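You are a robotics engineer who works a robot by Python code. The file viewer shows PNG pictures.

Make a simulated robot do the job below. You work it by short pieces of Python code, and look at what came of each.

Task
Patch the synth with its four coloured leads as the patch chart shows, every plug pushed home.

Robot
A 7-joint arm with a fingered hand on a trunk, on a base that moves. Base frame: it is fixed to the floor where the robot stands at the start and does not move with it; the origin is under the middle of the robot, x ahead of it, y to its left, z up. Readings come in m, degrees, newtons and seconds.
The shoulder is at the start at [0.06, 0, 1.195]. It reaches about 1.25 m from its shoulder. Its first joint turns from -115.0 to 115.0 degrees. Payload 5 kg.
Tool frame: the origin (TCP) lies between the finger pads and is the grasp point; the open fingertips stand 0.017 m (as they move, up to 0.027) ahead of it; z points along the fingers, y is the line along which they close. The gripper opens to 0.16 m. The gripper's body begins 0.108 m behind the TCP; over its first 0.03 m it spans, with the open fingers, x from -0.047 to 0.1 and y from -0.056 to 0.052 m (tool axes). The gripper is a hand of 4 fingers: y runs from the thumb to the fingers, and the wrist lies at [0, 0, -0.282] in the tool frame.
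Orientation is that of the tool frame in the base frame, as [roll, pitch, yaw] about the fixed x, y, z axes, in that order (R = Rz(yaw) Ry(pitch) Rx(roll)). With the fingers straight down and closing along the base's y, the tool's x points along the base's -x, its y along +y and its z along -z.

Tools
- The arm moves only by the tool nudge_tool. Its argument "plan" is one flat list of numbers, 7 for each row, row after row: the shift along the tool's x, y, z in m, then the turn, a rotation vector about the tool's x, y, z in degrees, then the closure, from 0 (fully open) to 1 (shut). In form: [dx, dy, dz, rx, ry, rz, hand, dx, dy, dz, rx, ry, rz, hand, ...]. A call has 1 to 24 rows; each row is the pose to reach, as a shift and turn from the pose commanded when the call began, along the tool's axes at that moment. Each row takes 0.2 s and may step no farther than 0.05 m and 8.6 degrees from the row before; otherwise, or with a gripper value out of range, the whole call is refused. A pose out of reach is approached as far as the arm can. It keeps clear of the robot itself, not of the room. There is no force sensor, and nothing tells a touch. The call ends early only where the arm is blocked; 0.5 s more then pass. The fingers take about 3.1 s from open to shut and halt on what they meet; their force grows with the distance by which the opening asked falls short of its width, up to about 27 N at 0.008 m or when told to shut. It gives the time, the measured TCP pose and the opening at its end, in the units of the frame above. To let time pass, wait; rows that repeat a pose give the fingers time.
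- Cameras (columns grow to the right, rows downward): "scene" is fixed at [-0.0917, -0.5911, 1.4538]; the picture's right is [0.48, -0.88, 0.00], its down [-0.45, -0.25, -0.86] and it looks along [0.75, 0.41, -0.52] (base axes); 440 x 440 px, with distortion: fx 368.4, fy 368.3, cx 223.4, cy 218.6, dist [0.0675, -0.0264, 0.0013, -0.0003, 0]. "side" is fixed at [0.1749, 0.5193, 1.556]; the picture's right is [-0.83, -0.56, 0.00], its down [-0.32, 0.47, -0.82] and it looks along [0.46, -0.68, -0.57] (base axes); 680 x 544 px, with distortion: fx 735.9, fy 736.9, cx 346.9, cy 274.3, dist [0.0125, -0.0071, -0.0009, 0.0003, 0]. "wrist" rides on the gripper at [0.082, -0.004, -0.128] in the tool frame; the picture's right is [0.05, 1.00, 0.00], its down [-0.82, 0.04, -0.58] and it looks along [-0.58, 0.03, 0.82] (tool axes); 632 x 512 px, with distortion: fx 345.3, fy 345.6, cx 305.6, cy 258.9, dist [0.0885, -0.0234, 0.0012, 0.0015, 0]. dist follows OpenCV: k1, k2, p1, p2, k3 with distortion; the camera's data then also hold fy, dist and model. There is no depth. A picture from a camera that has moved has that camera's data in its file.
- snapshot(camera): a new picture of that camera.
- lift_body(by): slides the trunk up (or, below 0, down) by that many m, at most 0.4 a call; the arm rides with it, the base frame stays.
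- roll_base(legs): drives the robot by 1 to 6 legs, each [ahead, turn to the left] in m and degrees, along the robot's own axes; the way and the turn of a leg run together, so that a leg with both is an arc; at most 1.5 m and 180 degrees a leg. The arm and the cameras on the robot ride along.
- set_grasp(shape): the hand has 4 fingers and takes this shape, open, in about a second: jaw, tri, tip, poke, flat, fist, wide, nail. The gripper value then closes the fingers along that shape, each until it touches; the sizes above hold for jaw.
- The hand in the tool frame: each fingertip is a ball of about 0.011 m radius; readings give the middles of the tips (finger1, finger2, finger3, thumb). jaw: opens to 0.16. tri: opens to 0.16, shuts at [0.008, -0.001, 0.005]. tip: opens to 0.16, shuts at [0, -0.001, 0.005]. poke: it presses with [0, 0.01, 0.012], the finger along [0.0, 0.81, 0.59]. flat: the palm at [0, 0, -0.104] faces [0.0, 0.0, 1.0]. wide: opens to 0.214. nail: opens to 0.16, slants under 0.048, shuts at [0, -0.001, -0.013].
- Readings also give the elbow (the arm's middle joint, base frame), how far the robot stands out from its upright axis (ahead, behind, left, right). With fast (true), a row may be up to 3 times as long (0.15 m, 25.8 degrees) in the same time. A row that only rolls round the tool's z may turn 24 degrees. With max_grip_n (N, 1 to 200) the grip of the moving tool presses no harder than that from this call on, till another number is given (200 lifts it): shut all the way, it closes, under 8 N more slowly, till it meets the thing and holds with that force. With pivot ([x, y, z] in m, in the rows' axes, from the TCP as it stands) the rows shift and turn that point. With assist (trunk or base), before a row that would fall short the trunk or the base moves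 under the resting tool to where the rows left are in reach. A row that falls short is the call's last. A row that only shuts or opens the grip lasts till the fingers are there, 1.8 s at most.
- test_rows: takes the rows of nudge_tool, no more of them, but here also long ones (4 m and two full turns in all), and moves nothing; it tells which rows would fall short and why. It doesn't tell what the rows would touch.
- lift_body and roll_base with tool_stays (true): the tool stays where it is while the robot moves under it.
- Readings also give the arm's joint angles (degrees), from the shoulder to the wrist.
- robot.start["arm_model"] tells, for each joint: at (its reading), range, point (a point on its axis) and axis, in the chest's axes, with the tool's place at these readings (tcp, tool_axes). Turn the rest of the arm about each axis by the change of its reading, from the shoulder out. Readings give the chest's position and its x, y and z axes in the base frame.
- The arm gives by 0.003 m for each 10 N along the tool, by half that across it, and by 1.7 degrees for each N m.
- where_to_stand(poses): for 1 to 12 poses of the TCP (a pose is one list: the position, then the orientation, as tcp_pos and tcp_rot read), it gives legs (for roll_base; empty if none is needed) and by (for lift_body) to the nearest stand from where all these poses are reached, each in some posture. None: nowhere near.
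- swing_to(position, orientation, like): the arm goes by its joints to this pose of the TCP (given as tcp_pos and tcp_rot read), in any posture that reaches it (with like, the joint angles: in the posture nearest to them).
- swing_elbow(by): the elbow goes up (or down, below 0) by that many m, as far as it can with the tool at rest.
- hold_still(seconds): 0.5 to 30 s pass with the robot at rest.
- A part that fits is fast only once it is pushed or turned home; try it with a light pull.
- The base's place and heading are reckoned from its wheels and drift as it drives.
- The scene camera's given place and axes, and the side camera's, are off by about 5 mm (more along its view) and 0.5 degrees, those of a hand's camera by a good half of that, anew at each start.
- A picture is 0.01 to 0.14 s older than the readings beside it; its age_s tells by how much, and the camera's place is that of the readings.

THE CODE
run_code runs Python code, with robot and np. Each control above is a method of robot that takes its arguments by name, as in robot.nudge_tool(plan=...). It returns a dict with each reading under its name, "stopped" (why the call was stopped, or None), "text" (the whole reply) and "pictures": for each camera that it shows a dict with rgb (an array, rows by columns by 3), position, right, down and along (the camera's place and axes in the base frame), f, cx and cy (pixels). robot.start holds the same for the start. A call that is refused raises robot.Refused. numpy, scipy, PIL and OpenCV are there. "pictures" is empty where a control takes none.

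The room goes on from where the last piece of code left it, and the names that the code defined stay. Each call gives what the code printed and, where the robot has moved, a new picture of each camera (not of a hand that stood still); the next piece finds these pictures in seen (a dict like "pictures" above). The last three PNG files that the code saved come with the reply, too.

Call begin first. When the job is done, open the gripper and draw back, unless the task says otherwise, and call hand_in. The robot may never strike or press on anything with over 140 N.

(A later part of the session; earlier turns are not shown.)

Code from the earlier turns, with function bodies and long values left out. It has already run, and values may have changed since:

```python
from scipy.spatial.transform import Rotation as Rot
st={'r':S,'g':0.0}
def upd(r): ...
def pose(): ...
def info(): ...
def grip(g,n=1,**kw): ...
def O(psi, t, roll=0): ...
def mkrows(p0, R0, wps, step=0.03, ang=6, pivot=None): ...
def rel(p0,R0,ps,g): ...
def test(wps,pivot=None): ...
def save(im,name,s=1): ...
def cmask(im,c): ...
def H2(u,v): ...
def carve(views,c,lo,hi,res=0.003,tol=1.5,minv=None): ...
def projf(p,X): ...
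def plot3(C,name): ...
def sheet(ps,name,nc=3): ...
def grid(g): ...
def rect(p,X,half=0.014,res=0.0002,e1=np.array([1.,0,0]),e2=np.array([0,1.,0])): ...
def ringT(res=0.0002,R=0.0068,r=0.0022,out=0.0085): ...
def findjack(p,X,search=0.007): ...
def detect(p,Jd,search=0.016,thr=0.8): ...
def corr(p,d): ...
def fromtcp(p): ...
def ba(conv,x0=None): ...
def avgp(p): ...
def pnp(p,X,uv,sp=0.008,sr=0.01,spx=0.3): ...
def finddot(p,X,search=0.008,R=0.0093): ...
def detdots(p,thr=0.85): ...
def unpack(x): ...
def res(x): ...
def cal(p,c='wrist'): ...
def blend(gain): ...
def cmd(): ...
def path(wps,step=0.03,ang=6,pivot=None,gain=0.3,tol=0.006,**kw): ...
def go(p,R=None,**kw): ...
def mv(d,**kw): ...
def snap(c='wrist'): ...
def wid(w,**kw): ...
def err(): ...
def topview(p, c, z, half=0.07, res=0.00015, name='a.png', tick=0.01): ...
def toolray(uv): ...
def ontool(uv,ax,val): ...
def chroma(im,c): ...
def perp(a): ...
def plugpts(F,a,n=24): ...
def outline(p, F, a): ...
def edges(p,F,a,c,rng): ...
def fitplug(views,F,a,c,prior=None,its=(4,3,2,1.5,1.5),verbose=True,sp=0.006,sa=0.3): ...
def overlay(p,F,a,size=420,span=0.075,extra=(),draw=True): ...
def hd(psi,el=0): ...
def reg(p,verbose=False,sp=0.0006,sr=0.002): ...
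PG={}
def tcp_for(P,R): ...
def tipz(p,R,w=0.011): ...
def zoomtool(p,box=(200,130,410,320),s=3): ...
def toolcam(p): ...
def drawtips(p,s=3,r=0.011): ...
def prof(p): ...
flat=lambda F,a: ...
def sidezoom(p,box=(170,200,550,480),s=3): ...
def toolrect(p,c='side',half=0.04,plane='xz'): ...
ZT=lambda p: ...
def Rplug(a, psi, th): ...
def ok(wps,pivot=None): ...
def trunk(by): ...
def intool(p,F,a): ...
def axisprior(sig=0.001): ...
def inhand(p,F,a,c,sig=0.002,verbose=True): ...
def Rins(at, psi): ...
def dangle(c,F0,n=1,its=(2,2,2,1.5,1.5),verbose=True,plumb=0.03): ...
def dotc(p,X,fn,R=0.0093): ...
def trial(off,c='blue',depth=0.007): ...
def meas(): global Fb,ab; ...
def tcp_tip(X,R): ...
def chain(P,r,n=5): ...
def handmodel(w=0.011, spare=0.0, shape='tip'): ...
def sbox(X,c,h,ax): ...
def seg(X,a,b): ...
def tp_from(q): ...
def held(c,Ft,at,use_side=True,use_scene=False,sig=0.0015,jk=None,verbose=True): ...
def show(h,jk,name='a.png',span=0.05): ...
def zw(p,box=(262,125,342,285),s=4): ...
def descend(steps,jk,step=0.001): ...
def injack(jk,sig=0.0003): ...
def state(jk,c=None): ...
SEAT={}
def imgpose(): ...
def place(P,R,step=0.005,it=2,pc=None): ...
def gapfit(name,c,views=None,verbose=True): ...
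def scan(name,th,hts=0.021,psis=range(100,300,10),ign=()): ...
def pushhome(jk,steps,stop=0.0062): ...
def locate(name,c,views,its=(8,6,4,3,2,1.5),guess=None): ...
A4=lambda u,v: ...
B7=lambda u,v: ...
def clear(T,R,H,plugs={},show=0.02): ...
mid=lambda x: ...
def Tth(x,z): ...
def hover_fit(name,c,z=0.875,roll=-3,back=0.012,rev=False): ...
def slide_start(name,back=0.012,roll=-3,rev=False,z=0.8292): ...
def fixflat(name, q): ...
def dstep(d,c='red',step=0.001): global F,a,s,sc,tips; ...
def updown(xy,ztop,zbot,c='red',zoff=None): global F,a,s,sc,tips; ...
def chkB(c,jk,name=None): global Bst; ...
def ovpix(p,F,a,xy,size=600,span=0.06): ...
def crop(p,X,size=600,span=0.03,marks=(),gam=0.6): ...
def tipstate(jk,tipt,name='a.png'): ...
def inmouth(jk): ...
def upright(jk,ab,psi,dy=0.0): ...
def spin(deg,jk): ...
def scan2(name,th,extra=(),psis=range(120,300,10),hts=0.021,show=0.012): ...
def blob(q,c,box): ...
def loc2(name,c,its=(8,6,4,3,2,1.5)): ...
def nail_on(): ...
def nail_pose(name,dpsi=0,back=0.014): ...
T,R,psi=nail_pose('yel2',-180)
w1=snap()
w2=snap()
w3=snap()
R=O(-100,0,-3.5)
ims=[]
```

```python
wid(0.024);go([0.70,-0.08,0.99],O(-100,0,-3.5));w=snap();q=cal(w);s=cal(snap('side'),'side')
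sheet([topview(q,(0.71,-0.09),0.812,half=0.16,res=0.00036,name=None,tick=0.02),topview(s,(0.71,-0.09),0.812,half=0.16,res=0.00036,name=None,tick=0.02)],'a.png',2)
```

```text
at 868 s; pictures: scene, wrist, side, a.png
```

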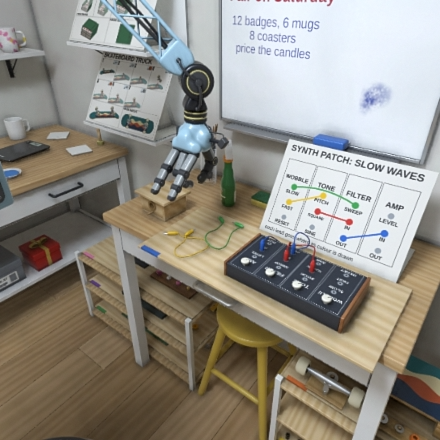

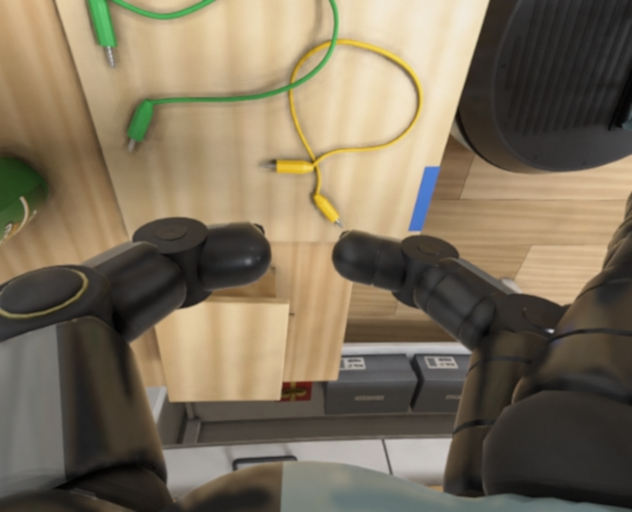

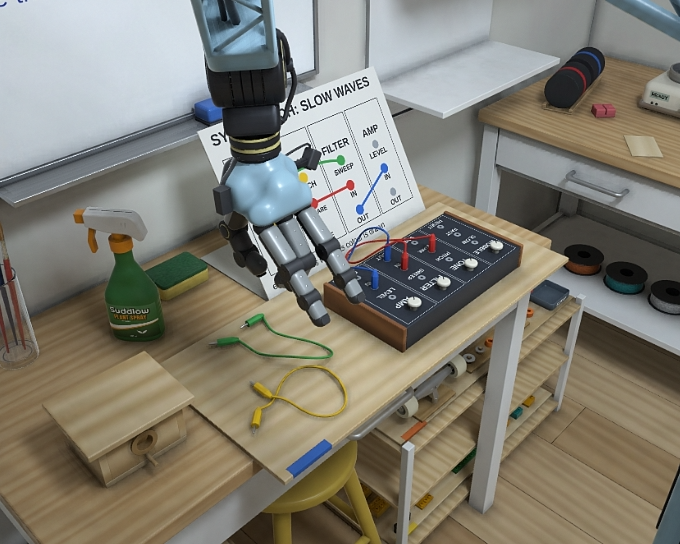

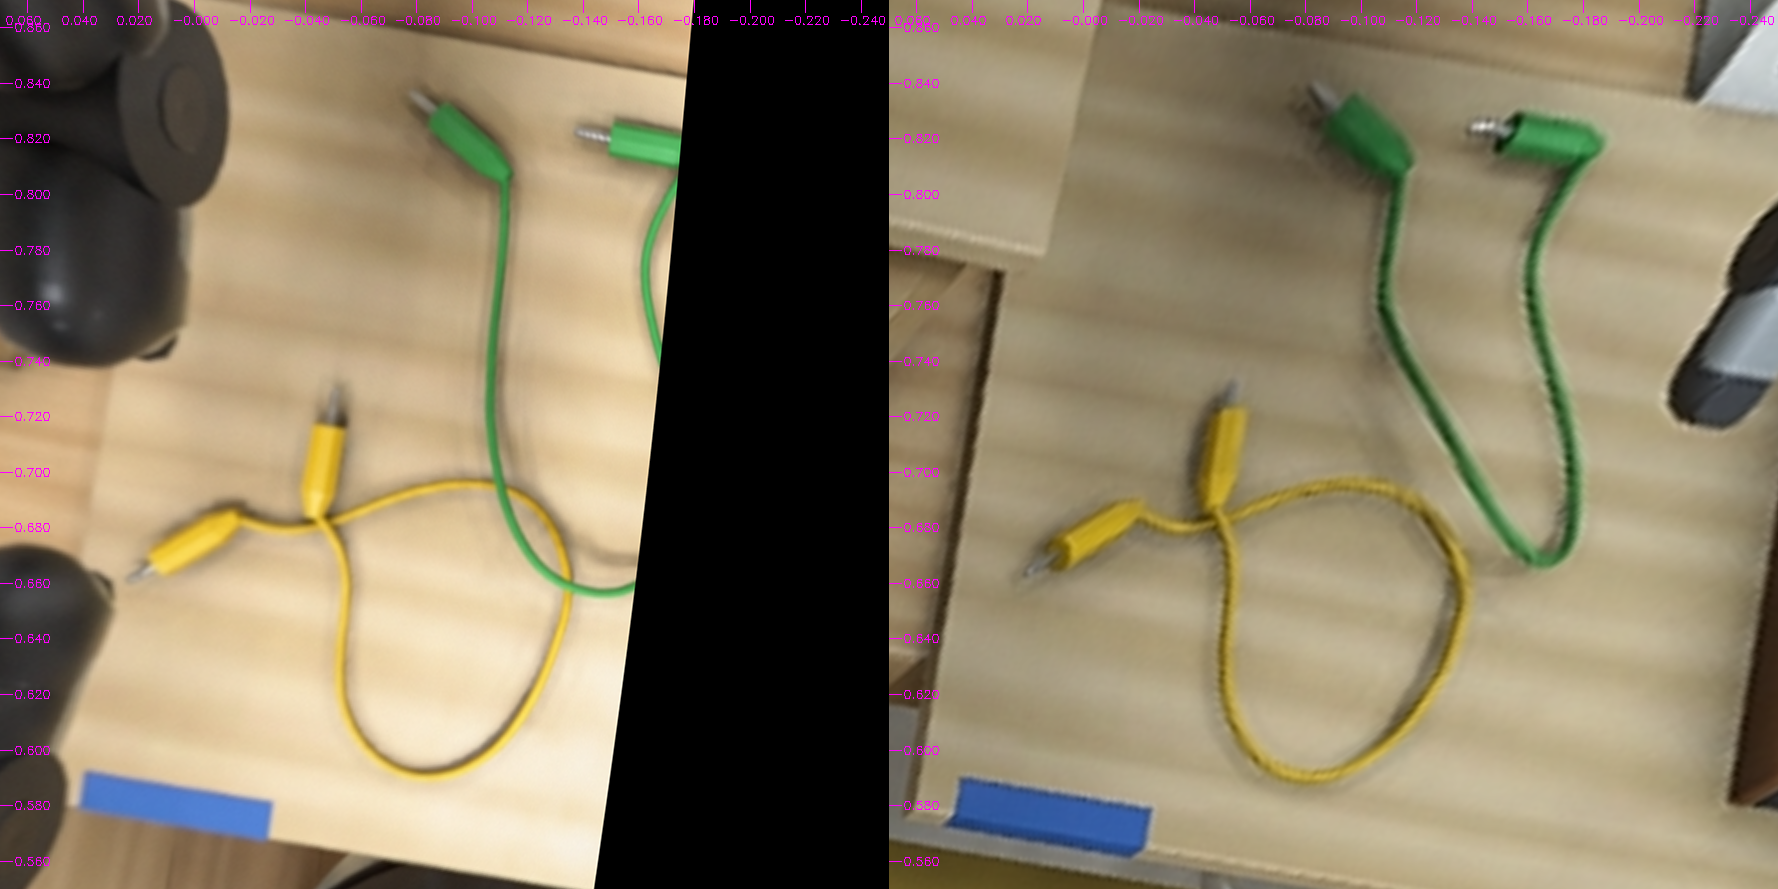

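```python
PG['yel2']=(np.array([0.717,-0.049,0.8147]),hd(-8));PG['yel1']=(np.array([0.668,0.013,0.8147]),hd(122))
T,R,psi=nail_pose('yel2',0,0.017);print(clear(T,R,handmodel(0.024,0,'nail'),SEAT,0.03))
for P_,ps in(([0.82,-0.03,0.82],-90),([0.825,-0.025,0.82],-80),([0.83,-0.02,0.82],-100),([0.83,-0.02,0.82],-115)):
    print(P_,ps,clear(np.array(P_),O(ps,0,-3.5),handmodel(0.024,0,'nail'),SEAT,0.03))
path([([0.70,-0.06,0.92],O(-40,0,-3.5)),(T+[0,0,0.04],R)]);q=loc2('yel2','yellow');info()
save(overlay(q,*PG['yel2'],600,0.12),'a.png')
```

```text
board:-1(thumb) house:19(thumb)
[0.82, -0.03, 0.82] -90 board:11(thumb) house:42(sp3) bottle:15(thumb)
[0.825, -0.025, 0.82] -80 board:11(thumb) house:41(thumb) bottle:19(thumb)
[0.83, -0.02, 0.82] -100 board:11(thumb) house:15(sp3) bottle:6(thumb)
[0.83, -0.02, 0.82] -115 board:11(thumb) house:-14(sp3) bottle:8(thumb)
yellow F [ 0.7123 -0.0503  0.8147] a [ 0.9923 -0.1236  0.0002] psi -7.1 el 0.0 med 0.31 n [32] sd [0.18 0.14 0.1 ] [0.5 0.3]
t 872.2 pos [0.6986, -0.0505, 0.8471] rot [176.3, 0.1, -8.1] w 0.0239 q [-10.5, 66.7, -17.1, 98.6, 37.2, 20.5, 66.2] elbow [0.5273, 0.0703, 1.5448] chest z 1.3841
at 872 s; pictures: scene, wrist, side, a.png
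```

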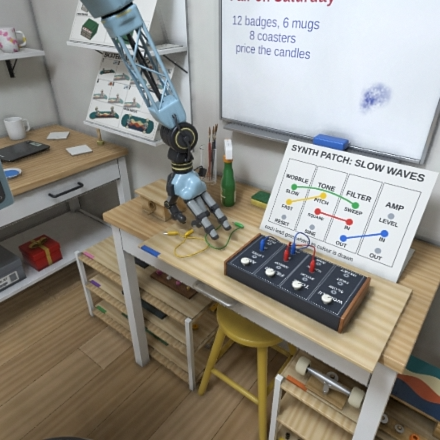

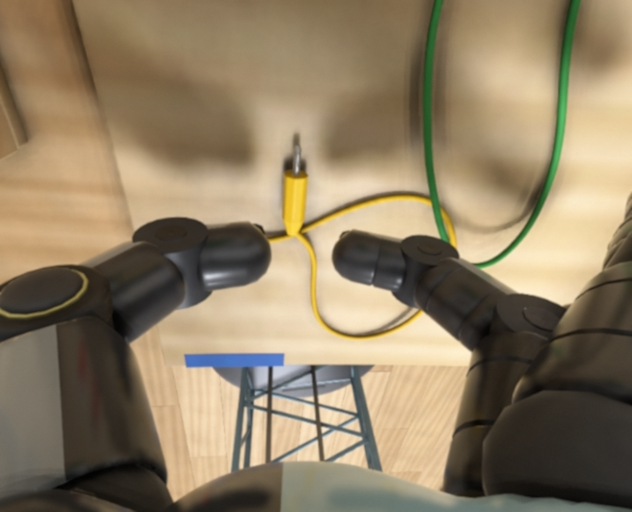

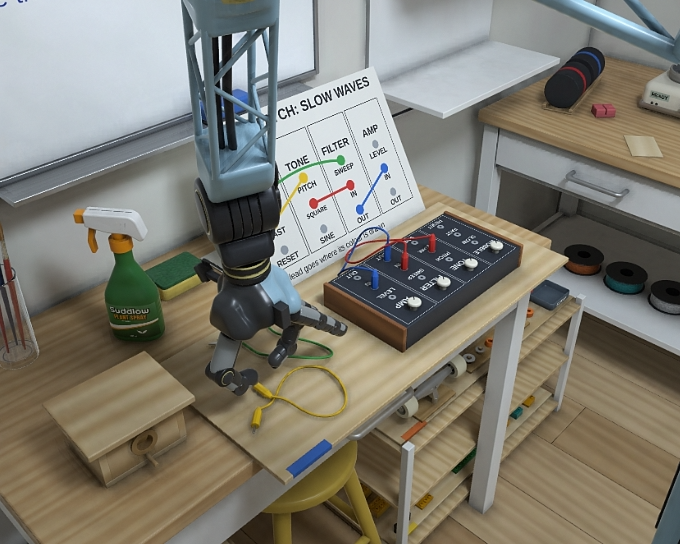

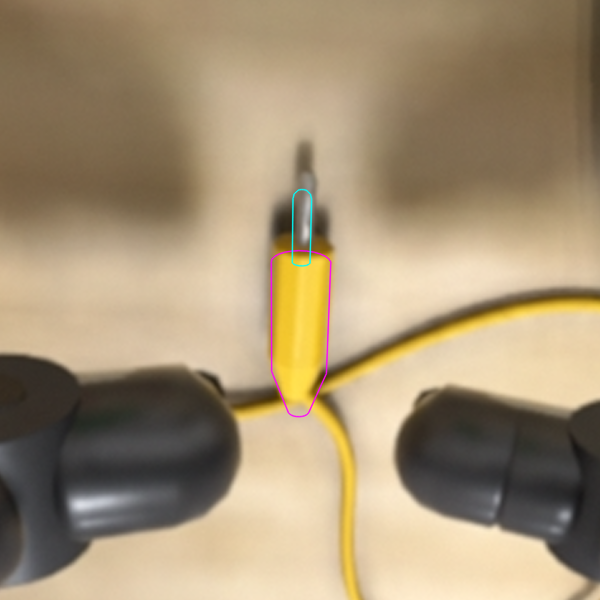

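```python
F,a=PG['yel2'];PG['yel2']=(F+a*0.0035,a)
T,R,psi=nail_pose('yel2',0,0.015)
wp=[([0.705,-0.05,0.87],O(-20,0,-3.5)),([0.715,-0.06,0.955],O(-55,0,-3.5))]
wp2=[([0.77,-0.05,0.94],O(-78,0,-3.5)),([0.815,-0.03,0.88],O(-82,0,-3.5)),([0.822,-0.025,0.84],O(-82,0,-3.5))]
print(ok([(T,R)]+wp+wp2))
go(T+[0,0,0.008],R,step=0.01);go(T,R,step=0.002,gain=0);w1=snap()
grip(0.975,4,max_grip_n=5);info();w2=snap()
mv([0,0,0.012],step=0.004,gain=0);print(st['r']['gripper_width']);w3=snap()
ims=[]
path(wp,step=0.015,ang=6,gain=0);ims.append(sidezoom(snap('scene'),(130,130,250,280),4));print(st['r']['gripper_width'])
path(wp2,step=0.015,ang=6);ims.append(sidezoom(snap('scene'),(130,130,250,280),4));info()
sheet([zoomtool(w2),zoomtool(w3)]+ims,'a.png',2)
```

```text
True
t 877.0 pos [0.6998, -0.0521, 0.8105] rot [176.1, -0.1, -7.4] w 0.0055 q [-9.5, 70.4, -15.8, 96.1, 37.4, 18.4, 65.3] elbow [0.5395, 0.0704, 1.5151] chest z 1.3842
0.0052
0.0052
t 884.4 pos [0.8209, -0.0259, 0.8398] rot [176.7, 0.1, -82.0] w 0.0052 q [-19.3, 80.4, -36.2, 73.5, 53.6, 46.8, 139.1] elbow [0.5398, 0.1401, 1.4376] chest z 1.3845
at 885 s; pictures: scene, wrist, side, a.png
```

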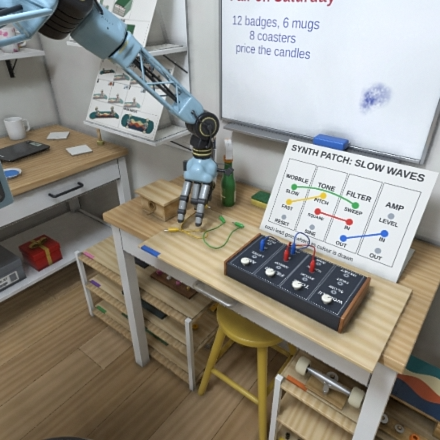

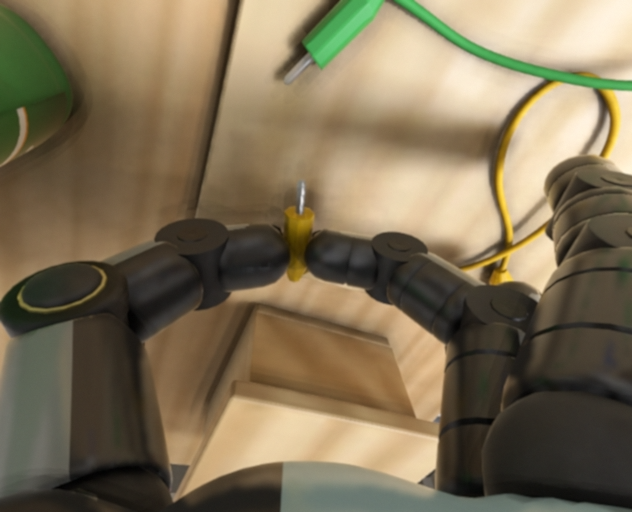

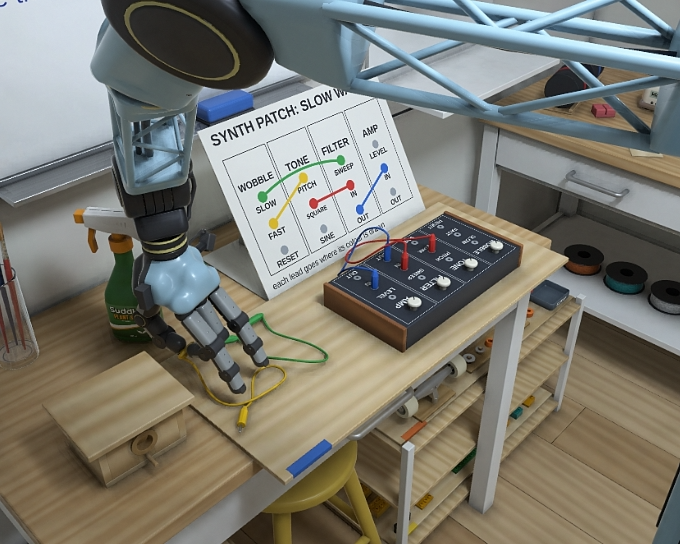

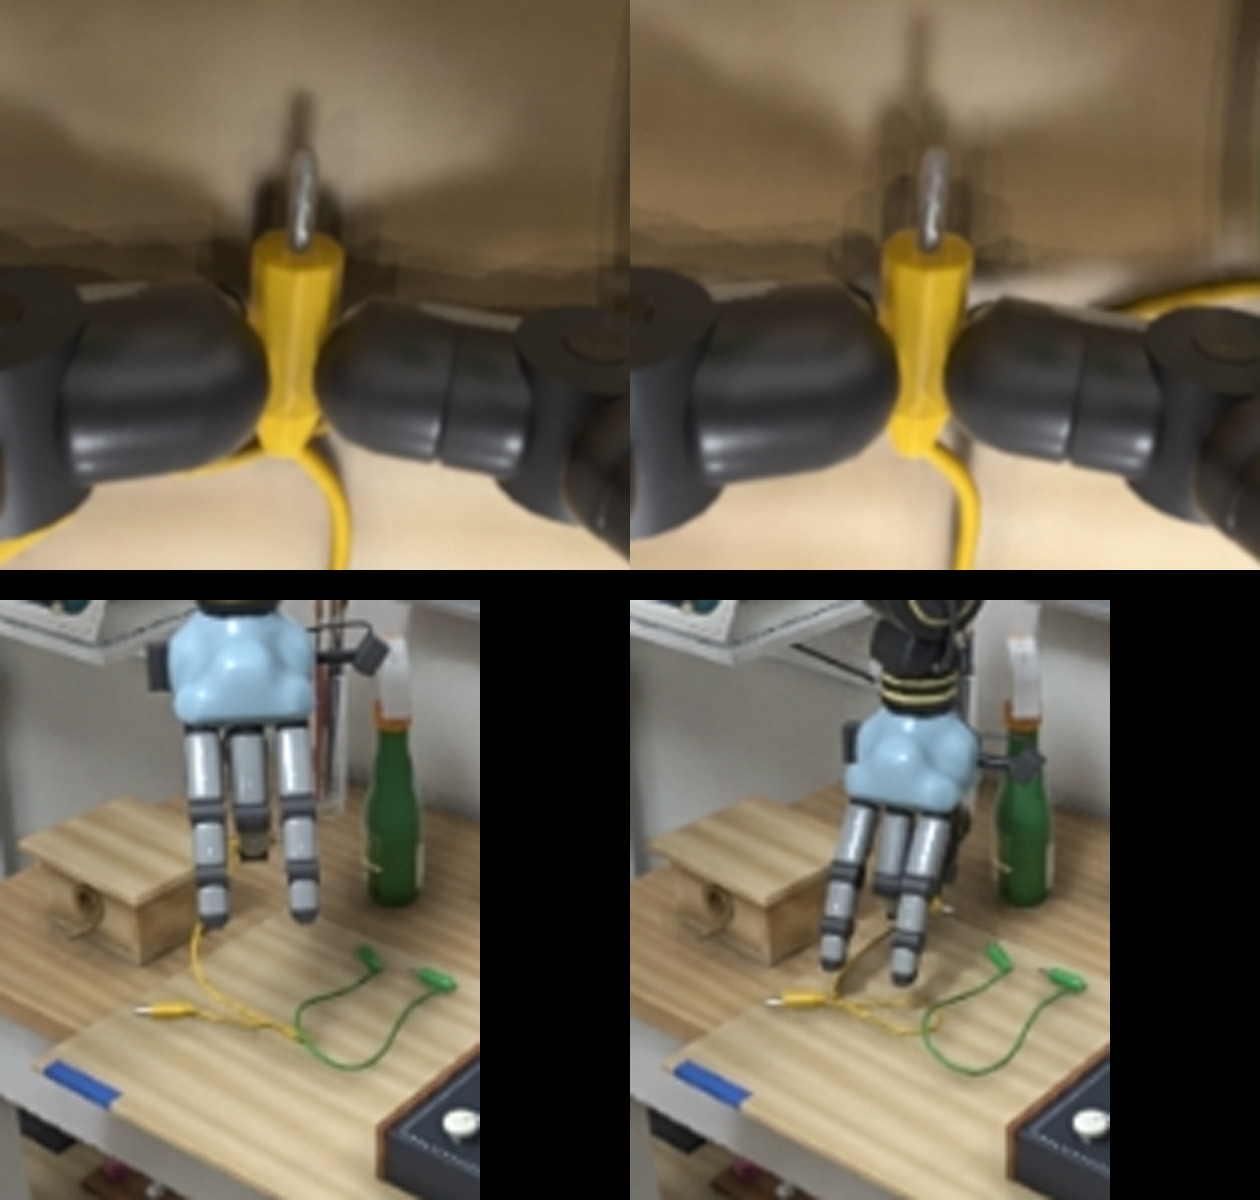

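```python
wp=[([0.77,-0.035,0.90],O(-85,0,-3.5)),([0.71,-0.08,0.94],O(-90,0,-3.5)),([0.70,-0.16,0.94],O(-92,0,-3.5)),([0.72,-0.235,0.925],O(-95,0,-3.5))]
for P_,R_ in wp+[([0.78,-0.19,0.845],O(-95,0,-3.5))]: print(clear(np.array(P_),R_,handmodel(0.024,0,'nail'),SEAT,0.04))
ims=[]
path(wp[:2],step=0.02,ang=6,gain=0);ims.append(sidezoom(snap('scene'),(140,160,260,280),5))
path(wp[2:],step=0.015,ang=6,gain=0);ims.append(sidezoom(snap('scene'),(140,160,260,280),5));info()
sheet(ims,'a.png',2)
```

```text
synth:29(sp1) chart:30(thumb) board:36(thumb)
t 890.6 pos [0.7209, -0.2345, 0.9262] rot [176.6, -0.1, -95.0] w 0.0038 q [-7.4, 69.6, -39.7, 90.5, 56.5, 45.6, 127.2] elbow [0.5382, 0.0354, 1.5288] chest z 1.3832
at 891 s; pictures: scene, wrist, side, a.png
```

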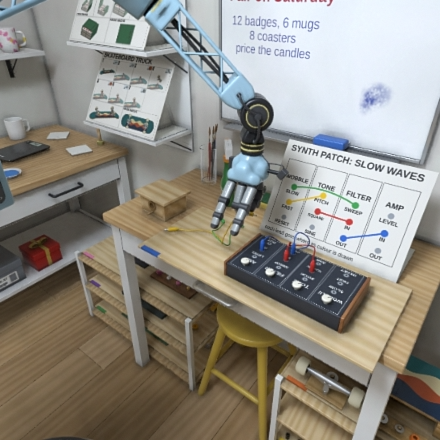

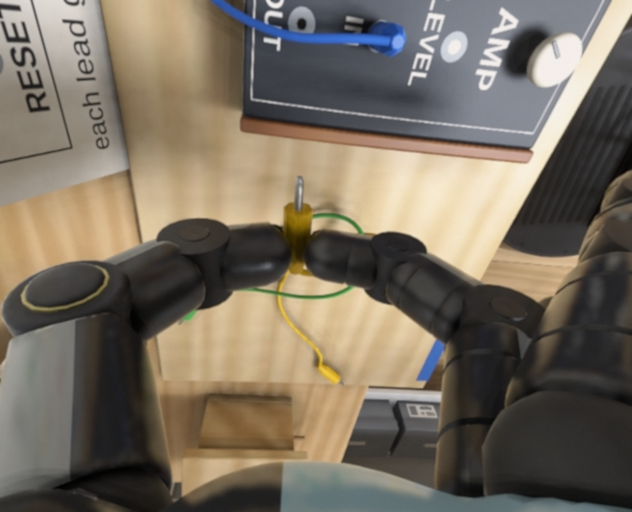

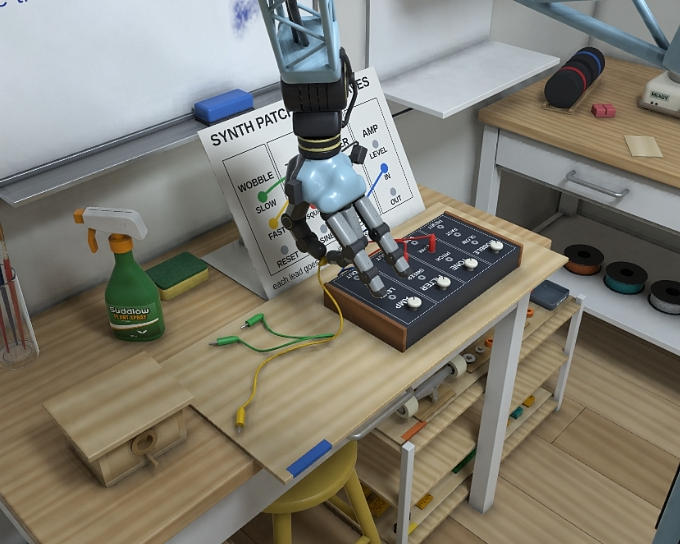

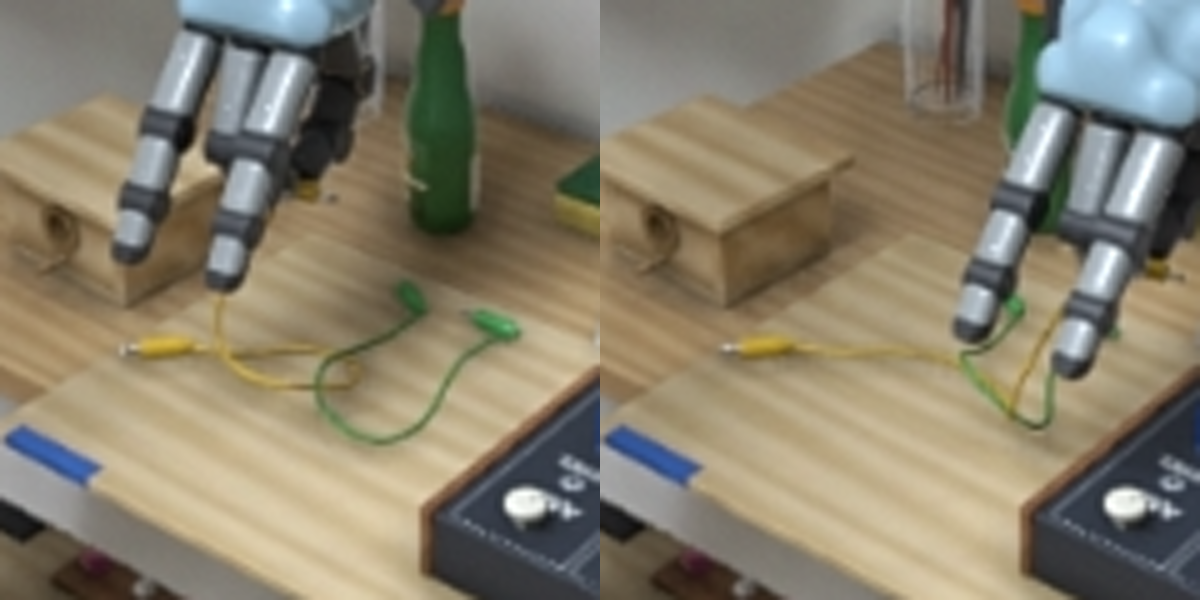

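```python
wp=[([0.77,-0.215,0.885],O(-95,0,-3.5)),([0.785,-0.195,0.85],O(-98,0,-3.5)),([0.787,-0.192,0.832],O(-102,0,-3.5))]
for P_,R_ in wp: print(clear(np.array(P_),R_,handmodel(0.024,0,'nail'),SEAT,0.04))
path(wp,step=0.012,ang=6,gain=0);info();w1=snap()
wid(0.024);go(cmd()[0]+[-0.01,0.01,0.07],step=0.02)
go([0.70,-0.08,0.99],O(-100,0,-3.5));w=snap();q=cal(w);s=cal(snap('side'),'side')
sheet([topview(q,(0.71,-0.09),0.812,half=0.16,res=0.00036,name=None,tick=0.02),topview(s,(0.71,-0.09),0.812,half=0.16,res=0.00036,name=None,tick=0.02)],'a.png',2)
```

```text
chart:23(thumb) synth:33(sp1)
chart:14(thumb) board:23(thumb)
t 893.5 pos [0.7873, -0.1928, 0.8319] rot [176.4, 0.2, -101.7] w 0.0034 q [-7.8, 81.4, -38.4, 74.7, 57.5, 48.0, 143.5] elbow [0.56, 0.042, 1.4216] chest z 1.3832
at 899 s; pictures: scene, wrist, side, a.png
```

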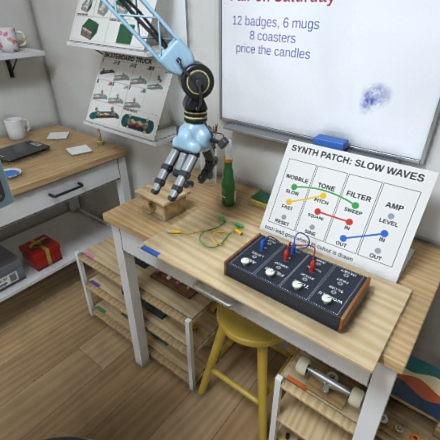

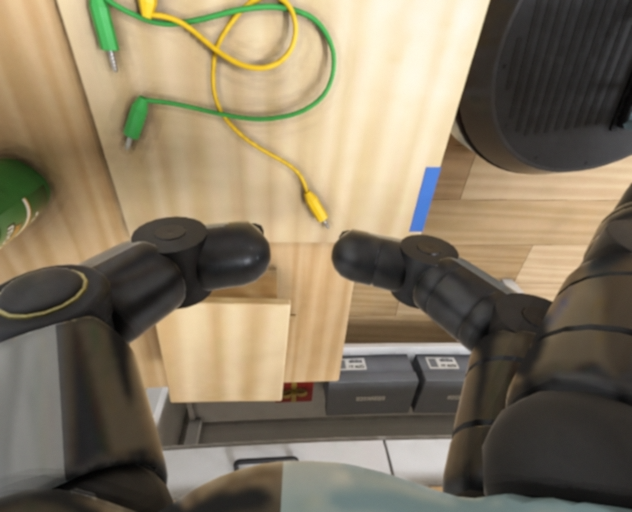

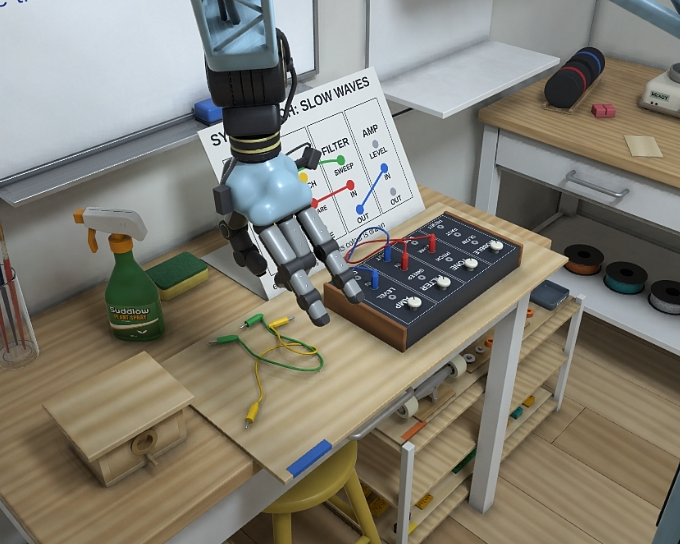

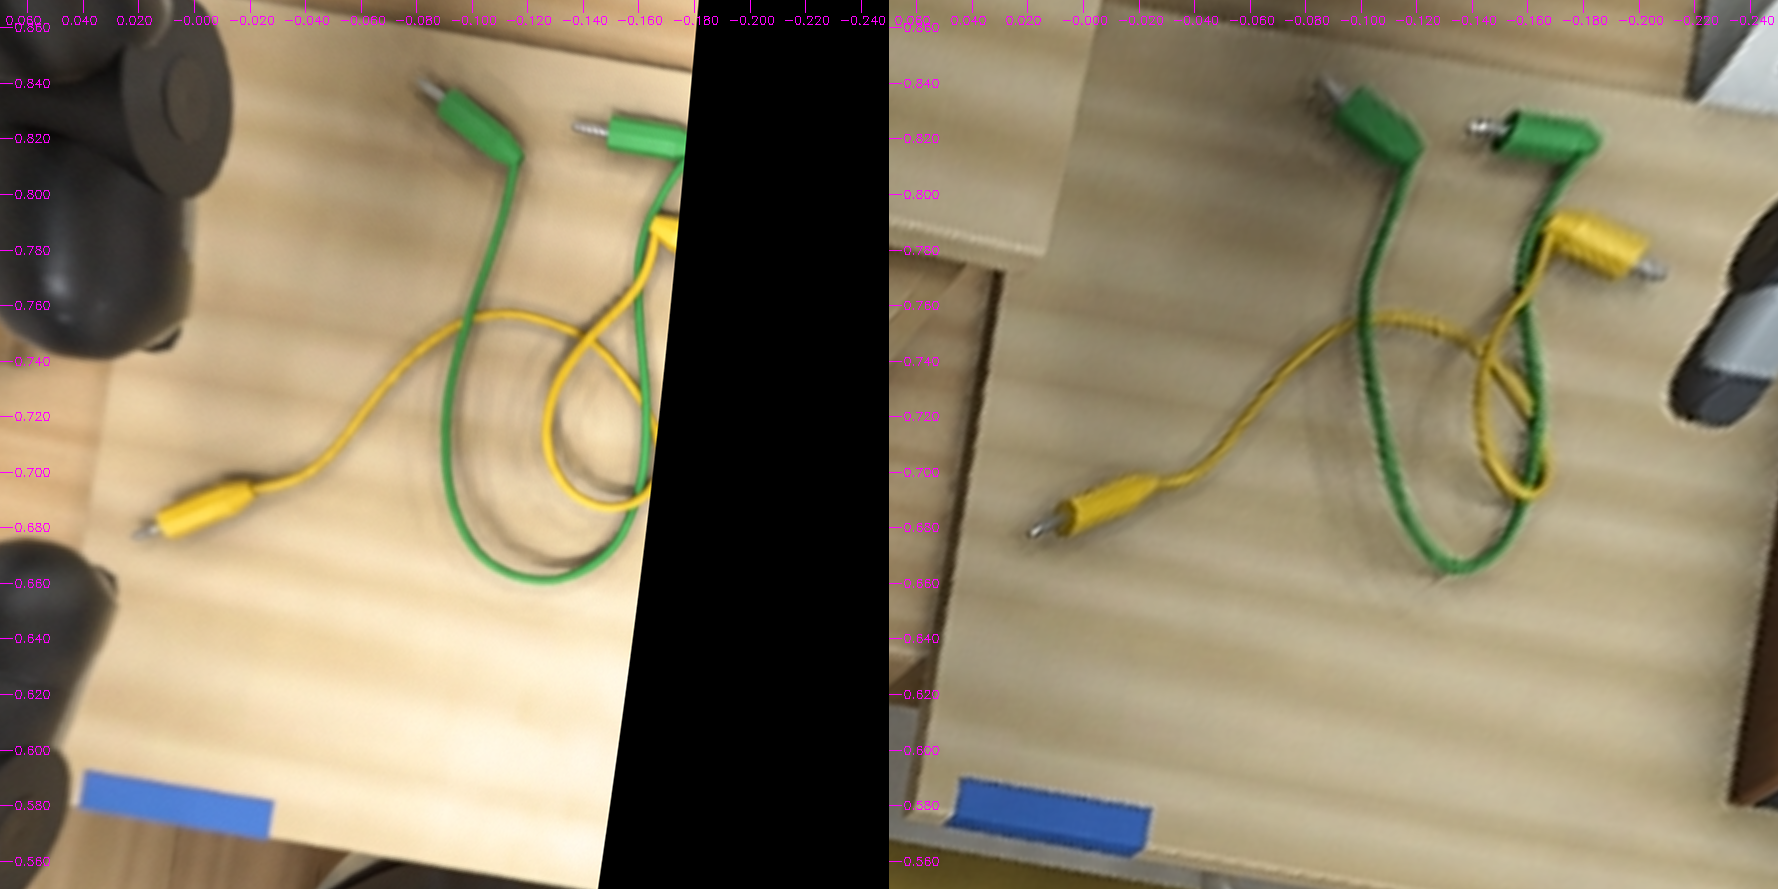

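```python
PG['yel1']=(np.array([0.680,0.011,0.8147]),hd(113))
locate('yel1','yellow',[q,s]);fixflat('yel1',q)
T,R,psi=nail_pose('yel1',-180,0.015);print(T,psi,clear(T,R,handmodel(0.024,0,'nail'),SEAT,0.03))
path([(T+[-0.005,-0.01,0.10],R),(T+[0,0,0.04],R)]);q=loc2('yel1','yellow');info()
save(overlay(q,*PG['yel1'],600,0.12),'a.png')
```

```text
yellow F [0.6816 0.008  0.8147] a [-0.3749  0.9271  0.0007] psi 112.0 el 0.0 med 0.33 n [43, 34] sd [0.2  0.21 0.12] [0.6 0.3]
[ 0.6859 -0.0065  0.808 ] -67.98059743469845 board:-1(thumb) house:13(thumb)
yellow F [0.681  0.0077 0.8147] a [-0.3677  0.9299  0.0004] psi 111.6 el 0.0 med 0.13 n [43] sd [0.12 0.12 0.1 ] [0.3 0.3]
t 901.0 pos [0.6862, -0.0059, 0.8483] rot [176.3, 0.0, -68.1] w 0.0237 q [-22.0, 70.0, -28.4, 98.7, 57.9, 30.9, 114.1] elbow [0.5142, 0.1603, 1.5206] chest z 1.3852
at 901 s; pictures: scene, wrist, side, a.png
```

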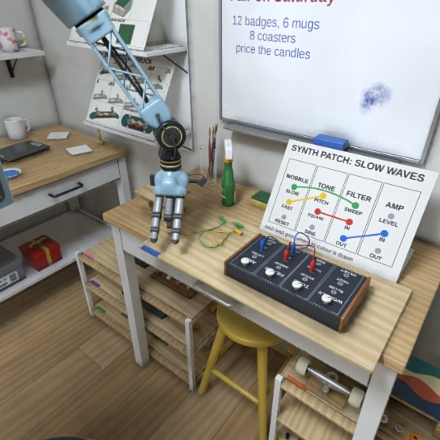

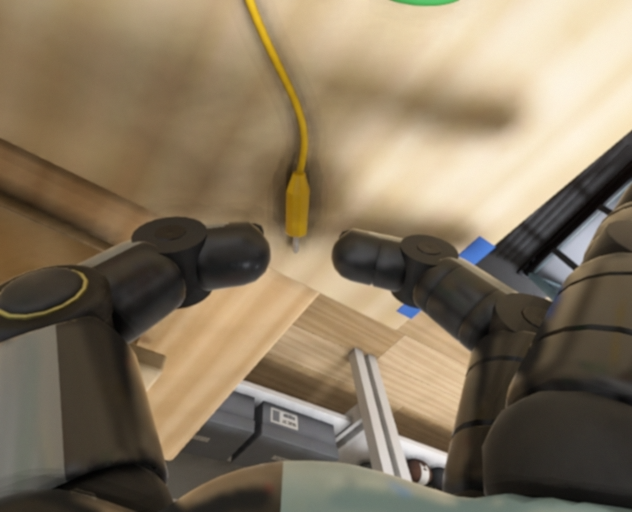

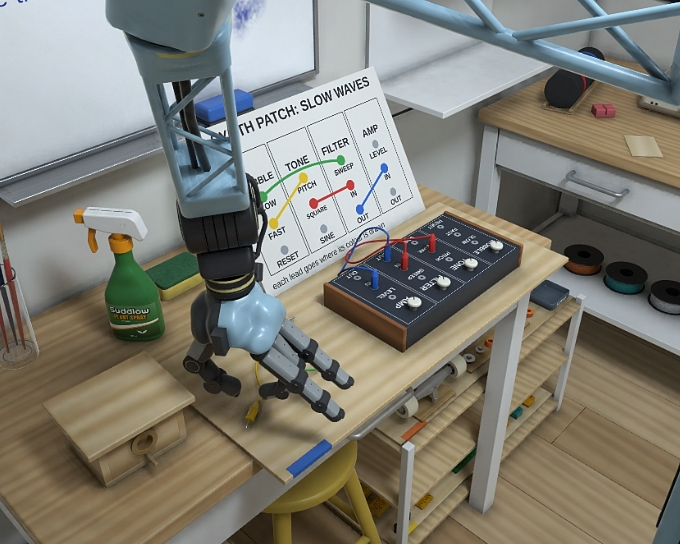

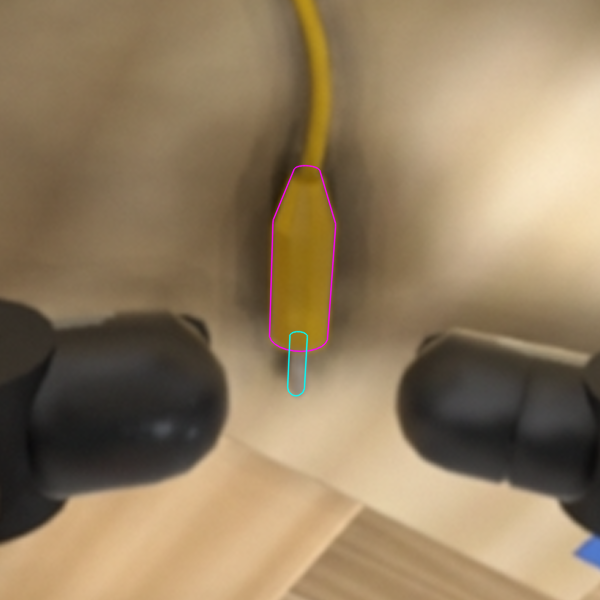

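```python
T,R,psi=nail_pose('yel1',-180,0.015)
go(T+[0,0,0.008],R,step=0.01);go(T,R,step=0.002,gain=0)
grip(0.975,4,max_grip_n=5);info();w2=snap()
mv([0,0,0.014],step=0.004,gain=0);print(st['r']['gripper_width']);w3=snap()
wp=[([0.64,0.005,0.825],O(-50,0,-3.5)),([0.585,0.012,0.825],O(-38,0,-3.5))]
path(wp,step=0.007,ang=4);info()
sheet([zoomtool(w2),zoomtool(w3),sidezoom(snap('scene'),(140,190,260,290),5)],'a.png',3)
```

```text
t 905.6 pos [0.6844, -0.0065, 0.8084] rot [175.9, 0.0, -68.6] w 0.0065 q [-21.0, 73.9, -27.0, 95.9, 58.8, 29.8, 114.6] elbow [0.5245, 0.1548, 1.4868] chest z 1.3852
0.004
t 910.6 pos [0.5849, 0.0126, 0.8251] rot [176.3, -0.1, -38.2] w 0.004 q [-13.1, 64.9, -11.3, 112.8, 55.7, 9.2, 80.8] elbow [0.5175, 0.1013, 1.5552] chest z 1.3833
at 911 s; pictures: scene, wrist, side, a.png
```

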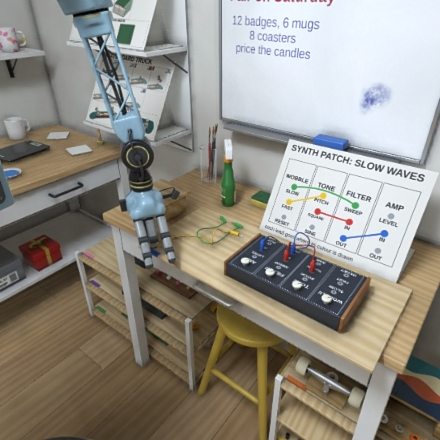

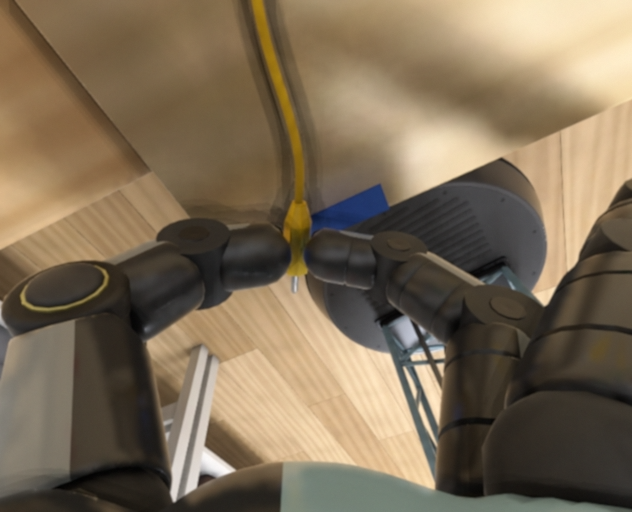

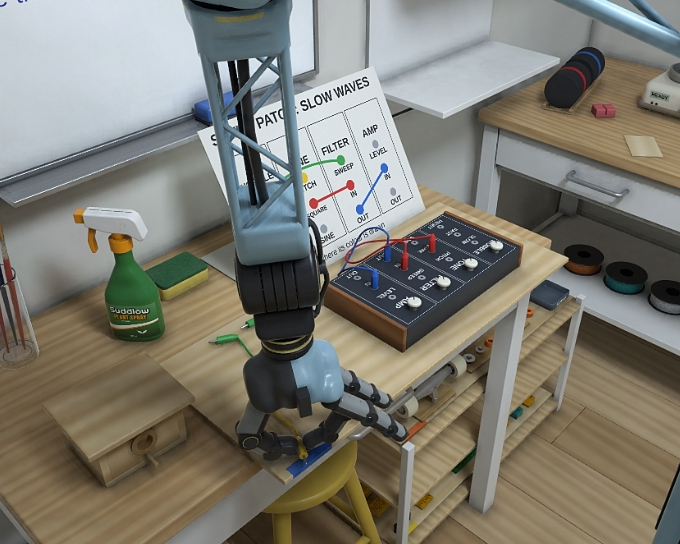

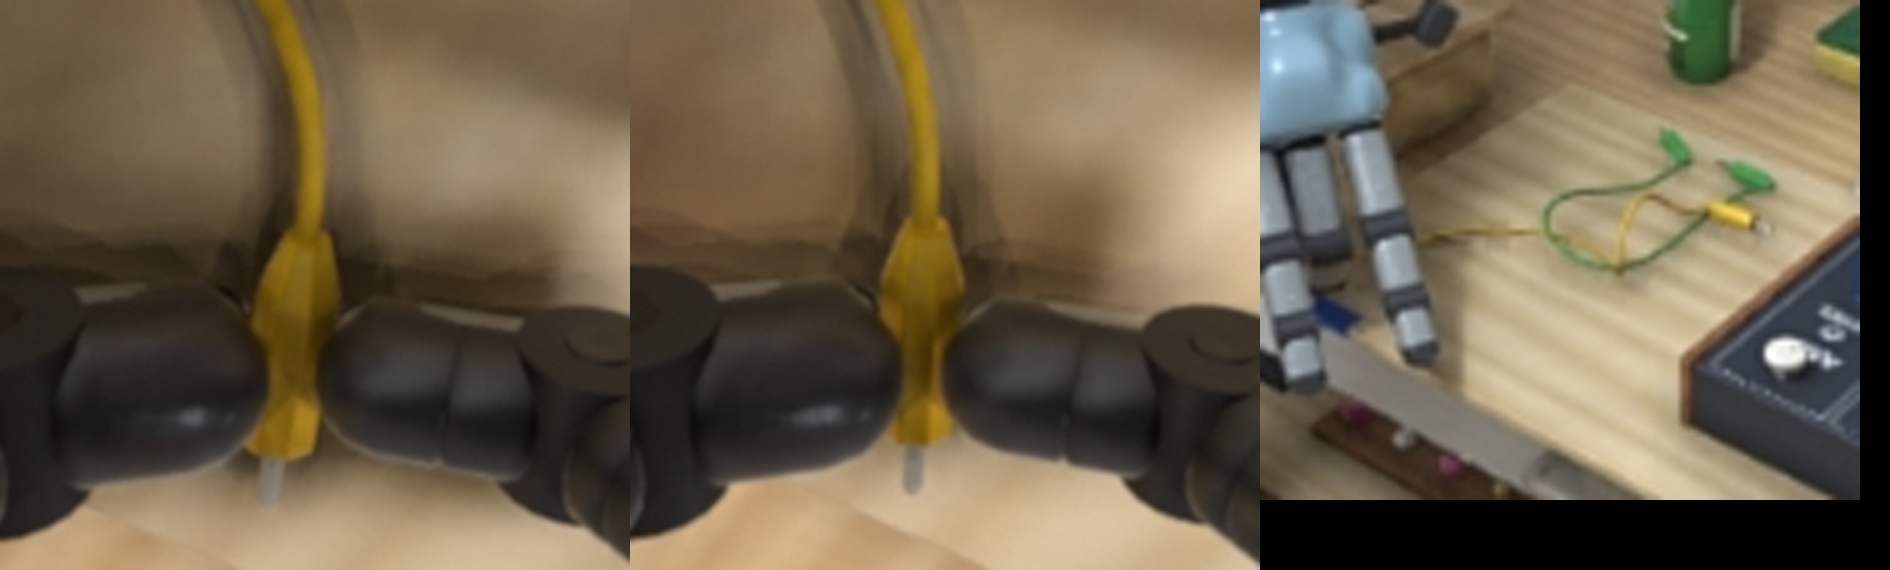

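```python
wp=[([0.548,0.014,0.822],O(-28,0,-3.5)),([0.519,0.016,0.812],O(-22,8,-3)),([0.519,0.014,0.792],O(-18,26,-2)),([0.528,0.010,0.778],O(-15,38,0))]
for P_,R_ in wp: print(clear(np.array(P_),R_,handmodel(0.024,0,'nail'),{},0.02))
if ok(wp):
    path(wp,step=0.006,ang=4,gain=0);info();w1=snap();sc=snap('scene')
    wid(0.03);w2=snap();sc2=snap('scene')
    sheet([w1,w2,sidezoom(sc,(110,200,260,300),4),sidezoom(sc2,(110,200,260,300),4)],'a.png',2)
```

```text
board:16(thumb)



t 916.6 pos [0.5277, 0.0103, 0.7771] rot [-179.8, -38.1, -15.4] w 0.0042 q [7.0, 83.0, 12.4, 129.1, 16.3, -71.8, 84.9] elbow [0.5586, -0.0532, 1.4038] chest z 1.3835
at 919 s; pictures: scene, wrist, side, a.png
```

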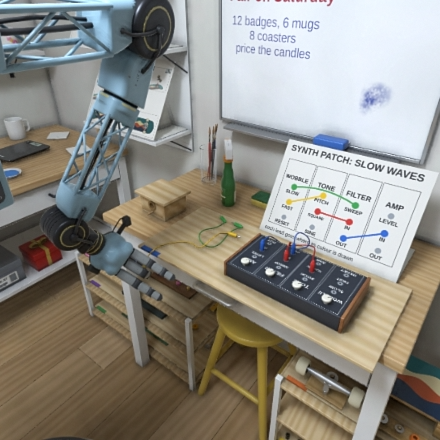

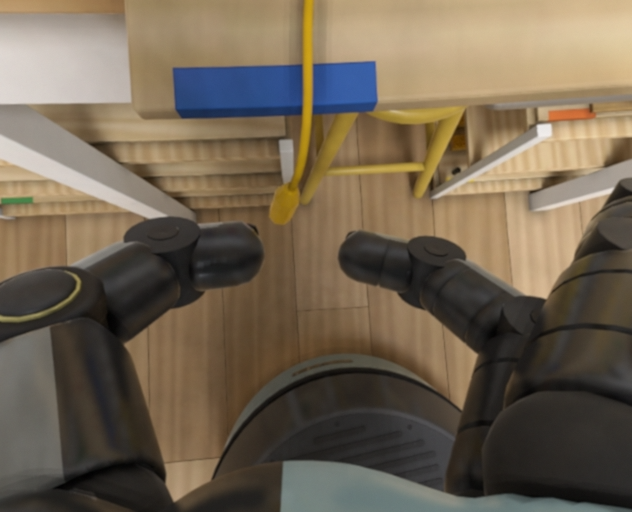

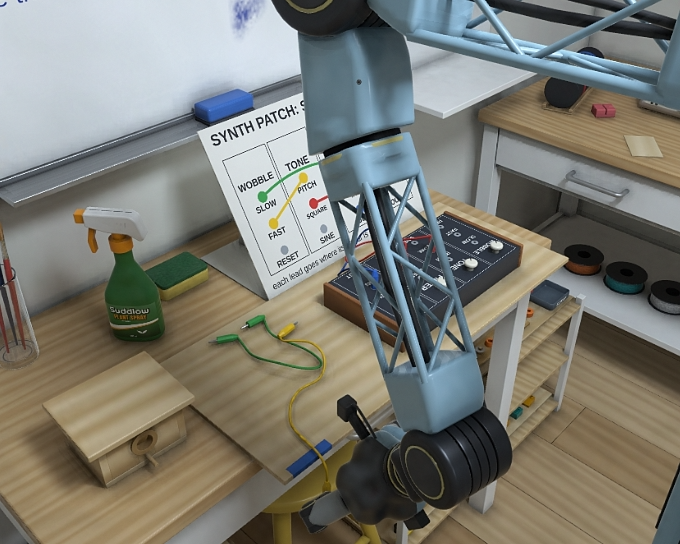

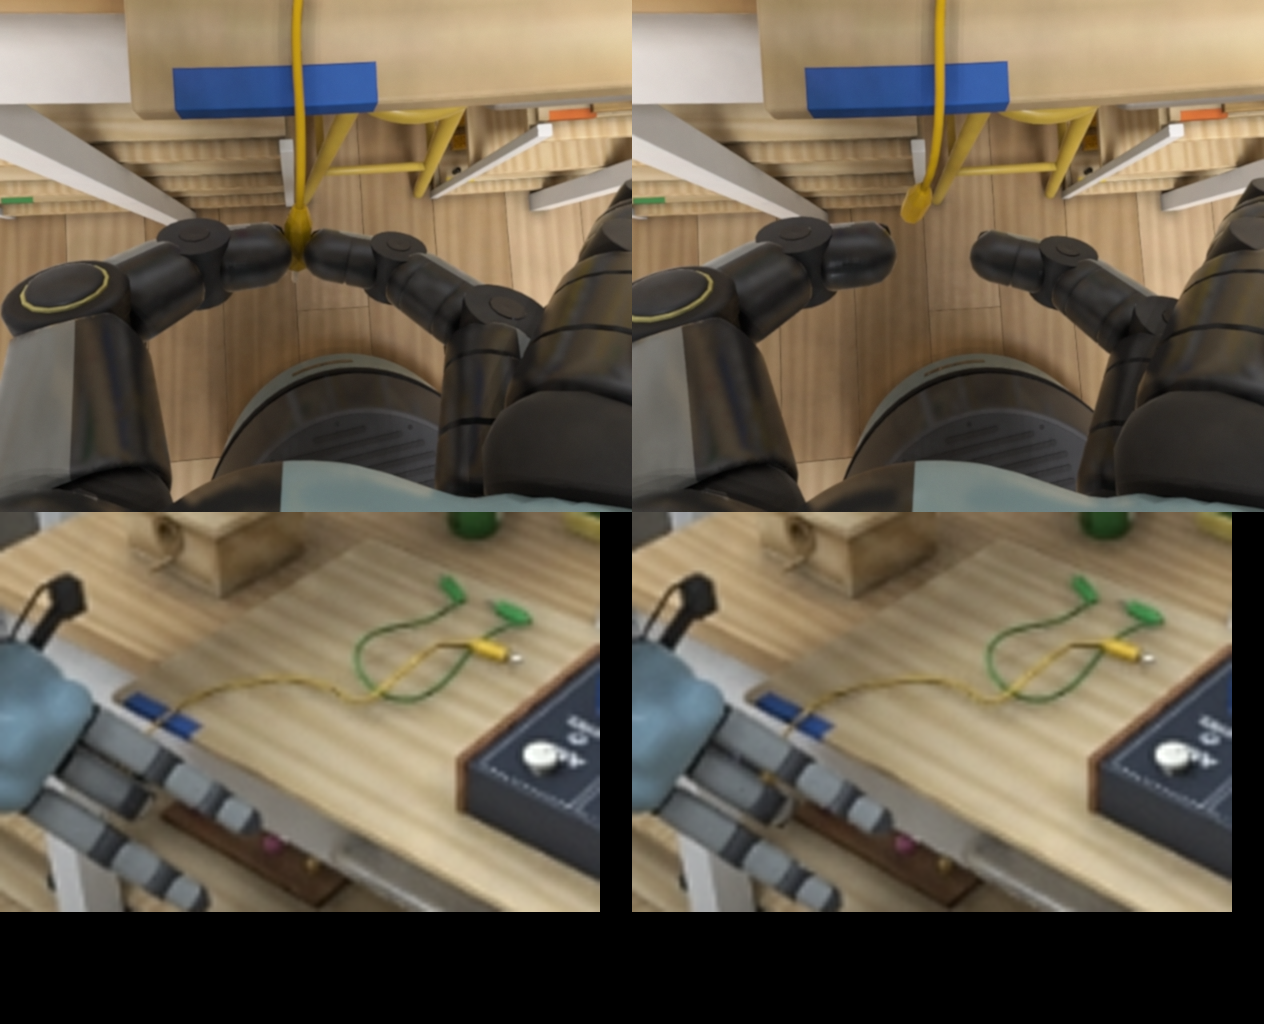

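```python
p,R=cmd();go(p-R[:,2]*0.05+[-0.005,0,0.0],step=0.025,gain=0)
Ra=O(-12,28,0);go([0.485,0.012,0.835],Ra,step=0.03,ang=8,gain=0)
upd(robot.set_grasp(shape='tip'));st['cmd']=pose();st['g']=1-0.035/0.16
Rb=O(170,-28,0);Rm=Ra@Rot.from_euler('z',-91,degrees=True).as_matrix()
print(ok([([0.485,0.012,0.835],Rm)]), np.degrees(np.arctan2(Rm[1,0],Rm[0,0])))
path([([0.485,0.012,0.835],Rm),([0.485,0.012,0.835],Rb)],step=0.03,ang=8.4,gain=0);info()
go([0.505,0.025,0.795],O(170,-30,0),step=0.02);wa=snap();qa=cal(wa);sc=cal(snap('scene'),'scene');sa_=cal(snap('side'),'side')
go([0.505,-0.02,0.795],step=0.02);wb=snap();qb=cal(wb);sc2=cal(snap('scene'),'scene');sb=cal(snap('side'),'side');info()
sheet([zoomtool(wa,(200,100,420,330),3),zoomtool(wb,(200,100,420,330),3),sidezoom(sc,(120,235,180,295),10)],'a.png',3)
```

```text
True 78.88296735245326
t 928.1 pos [0.4861, 0.0114, 0.8339] rot [180.0, 27.6, 170.4] w 0.0344 q [-55.3, 87.5, -36.2, 138.4, -12.8, -58.2, -15.0] elbow [0.368, 0.3962, 1.3729] chest z 1.383
t 930.1 pos [0.5057, -0.0184, 0.7958] rot [179.8, 29.6, 170.2] w 0.0344 q [-52.6, 94.4, -36.4, 133.1, -10.1, -60.9, -14.7] elbow [0.3794, 0.3786, 1.3115] chest z 1.3848
at 930 s; pictures: scene, wrist, side, a.png
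```

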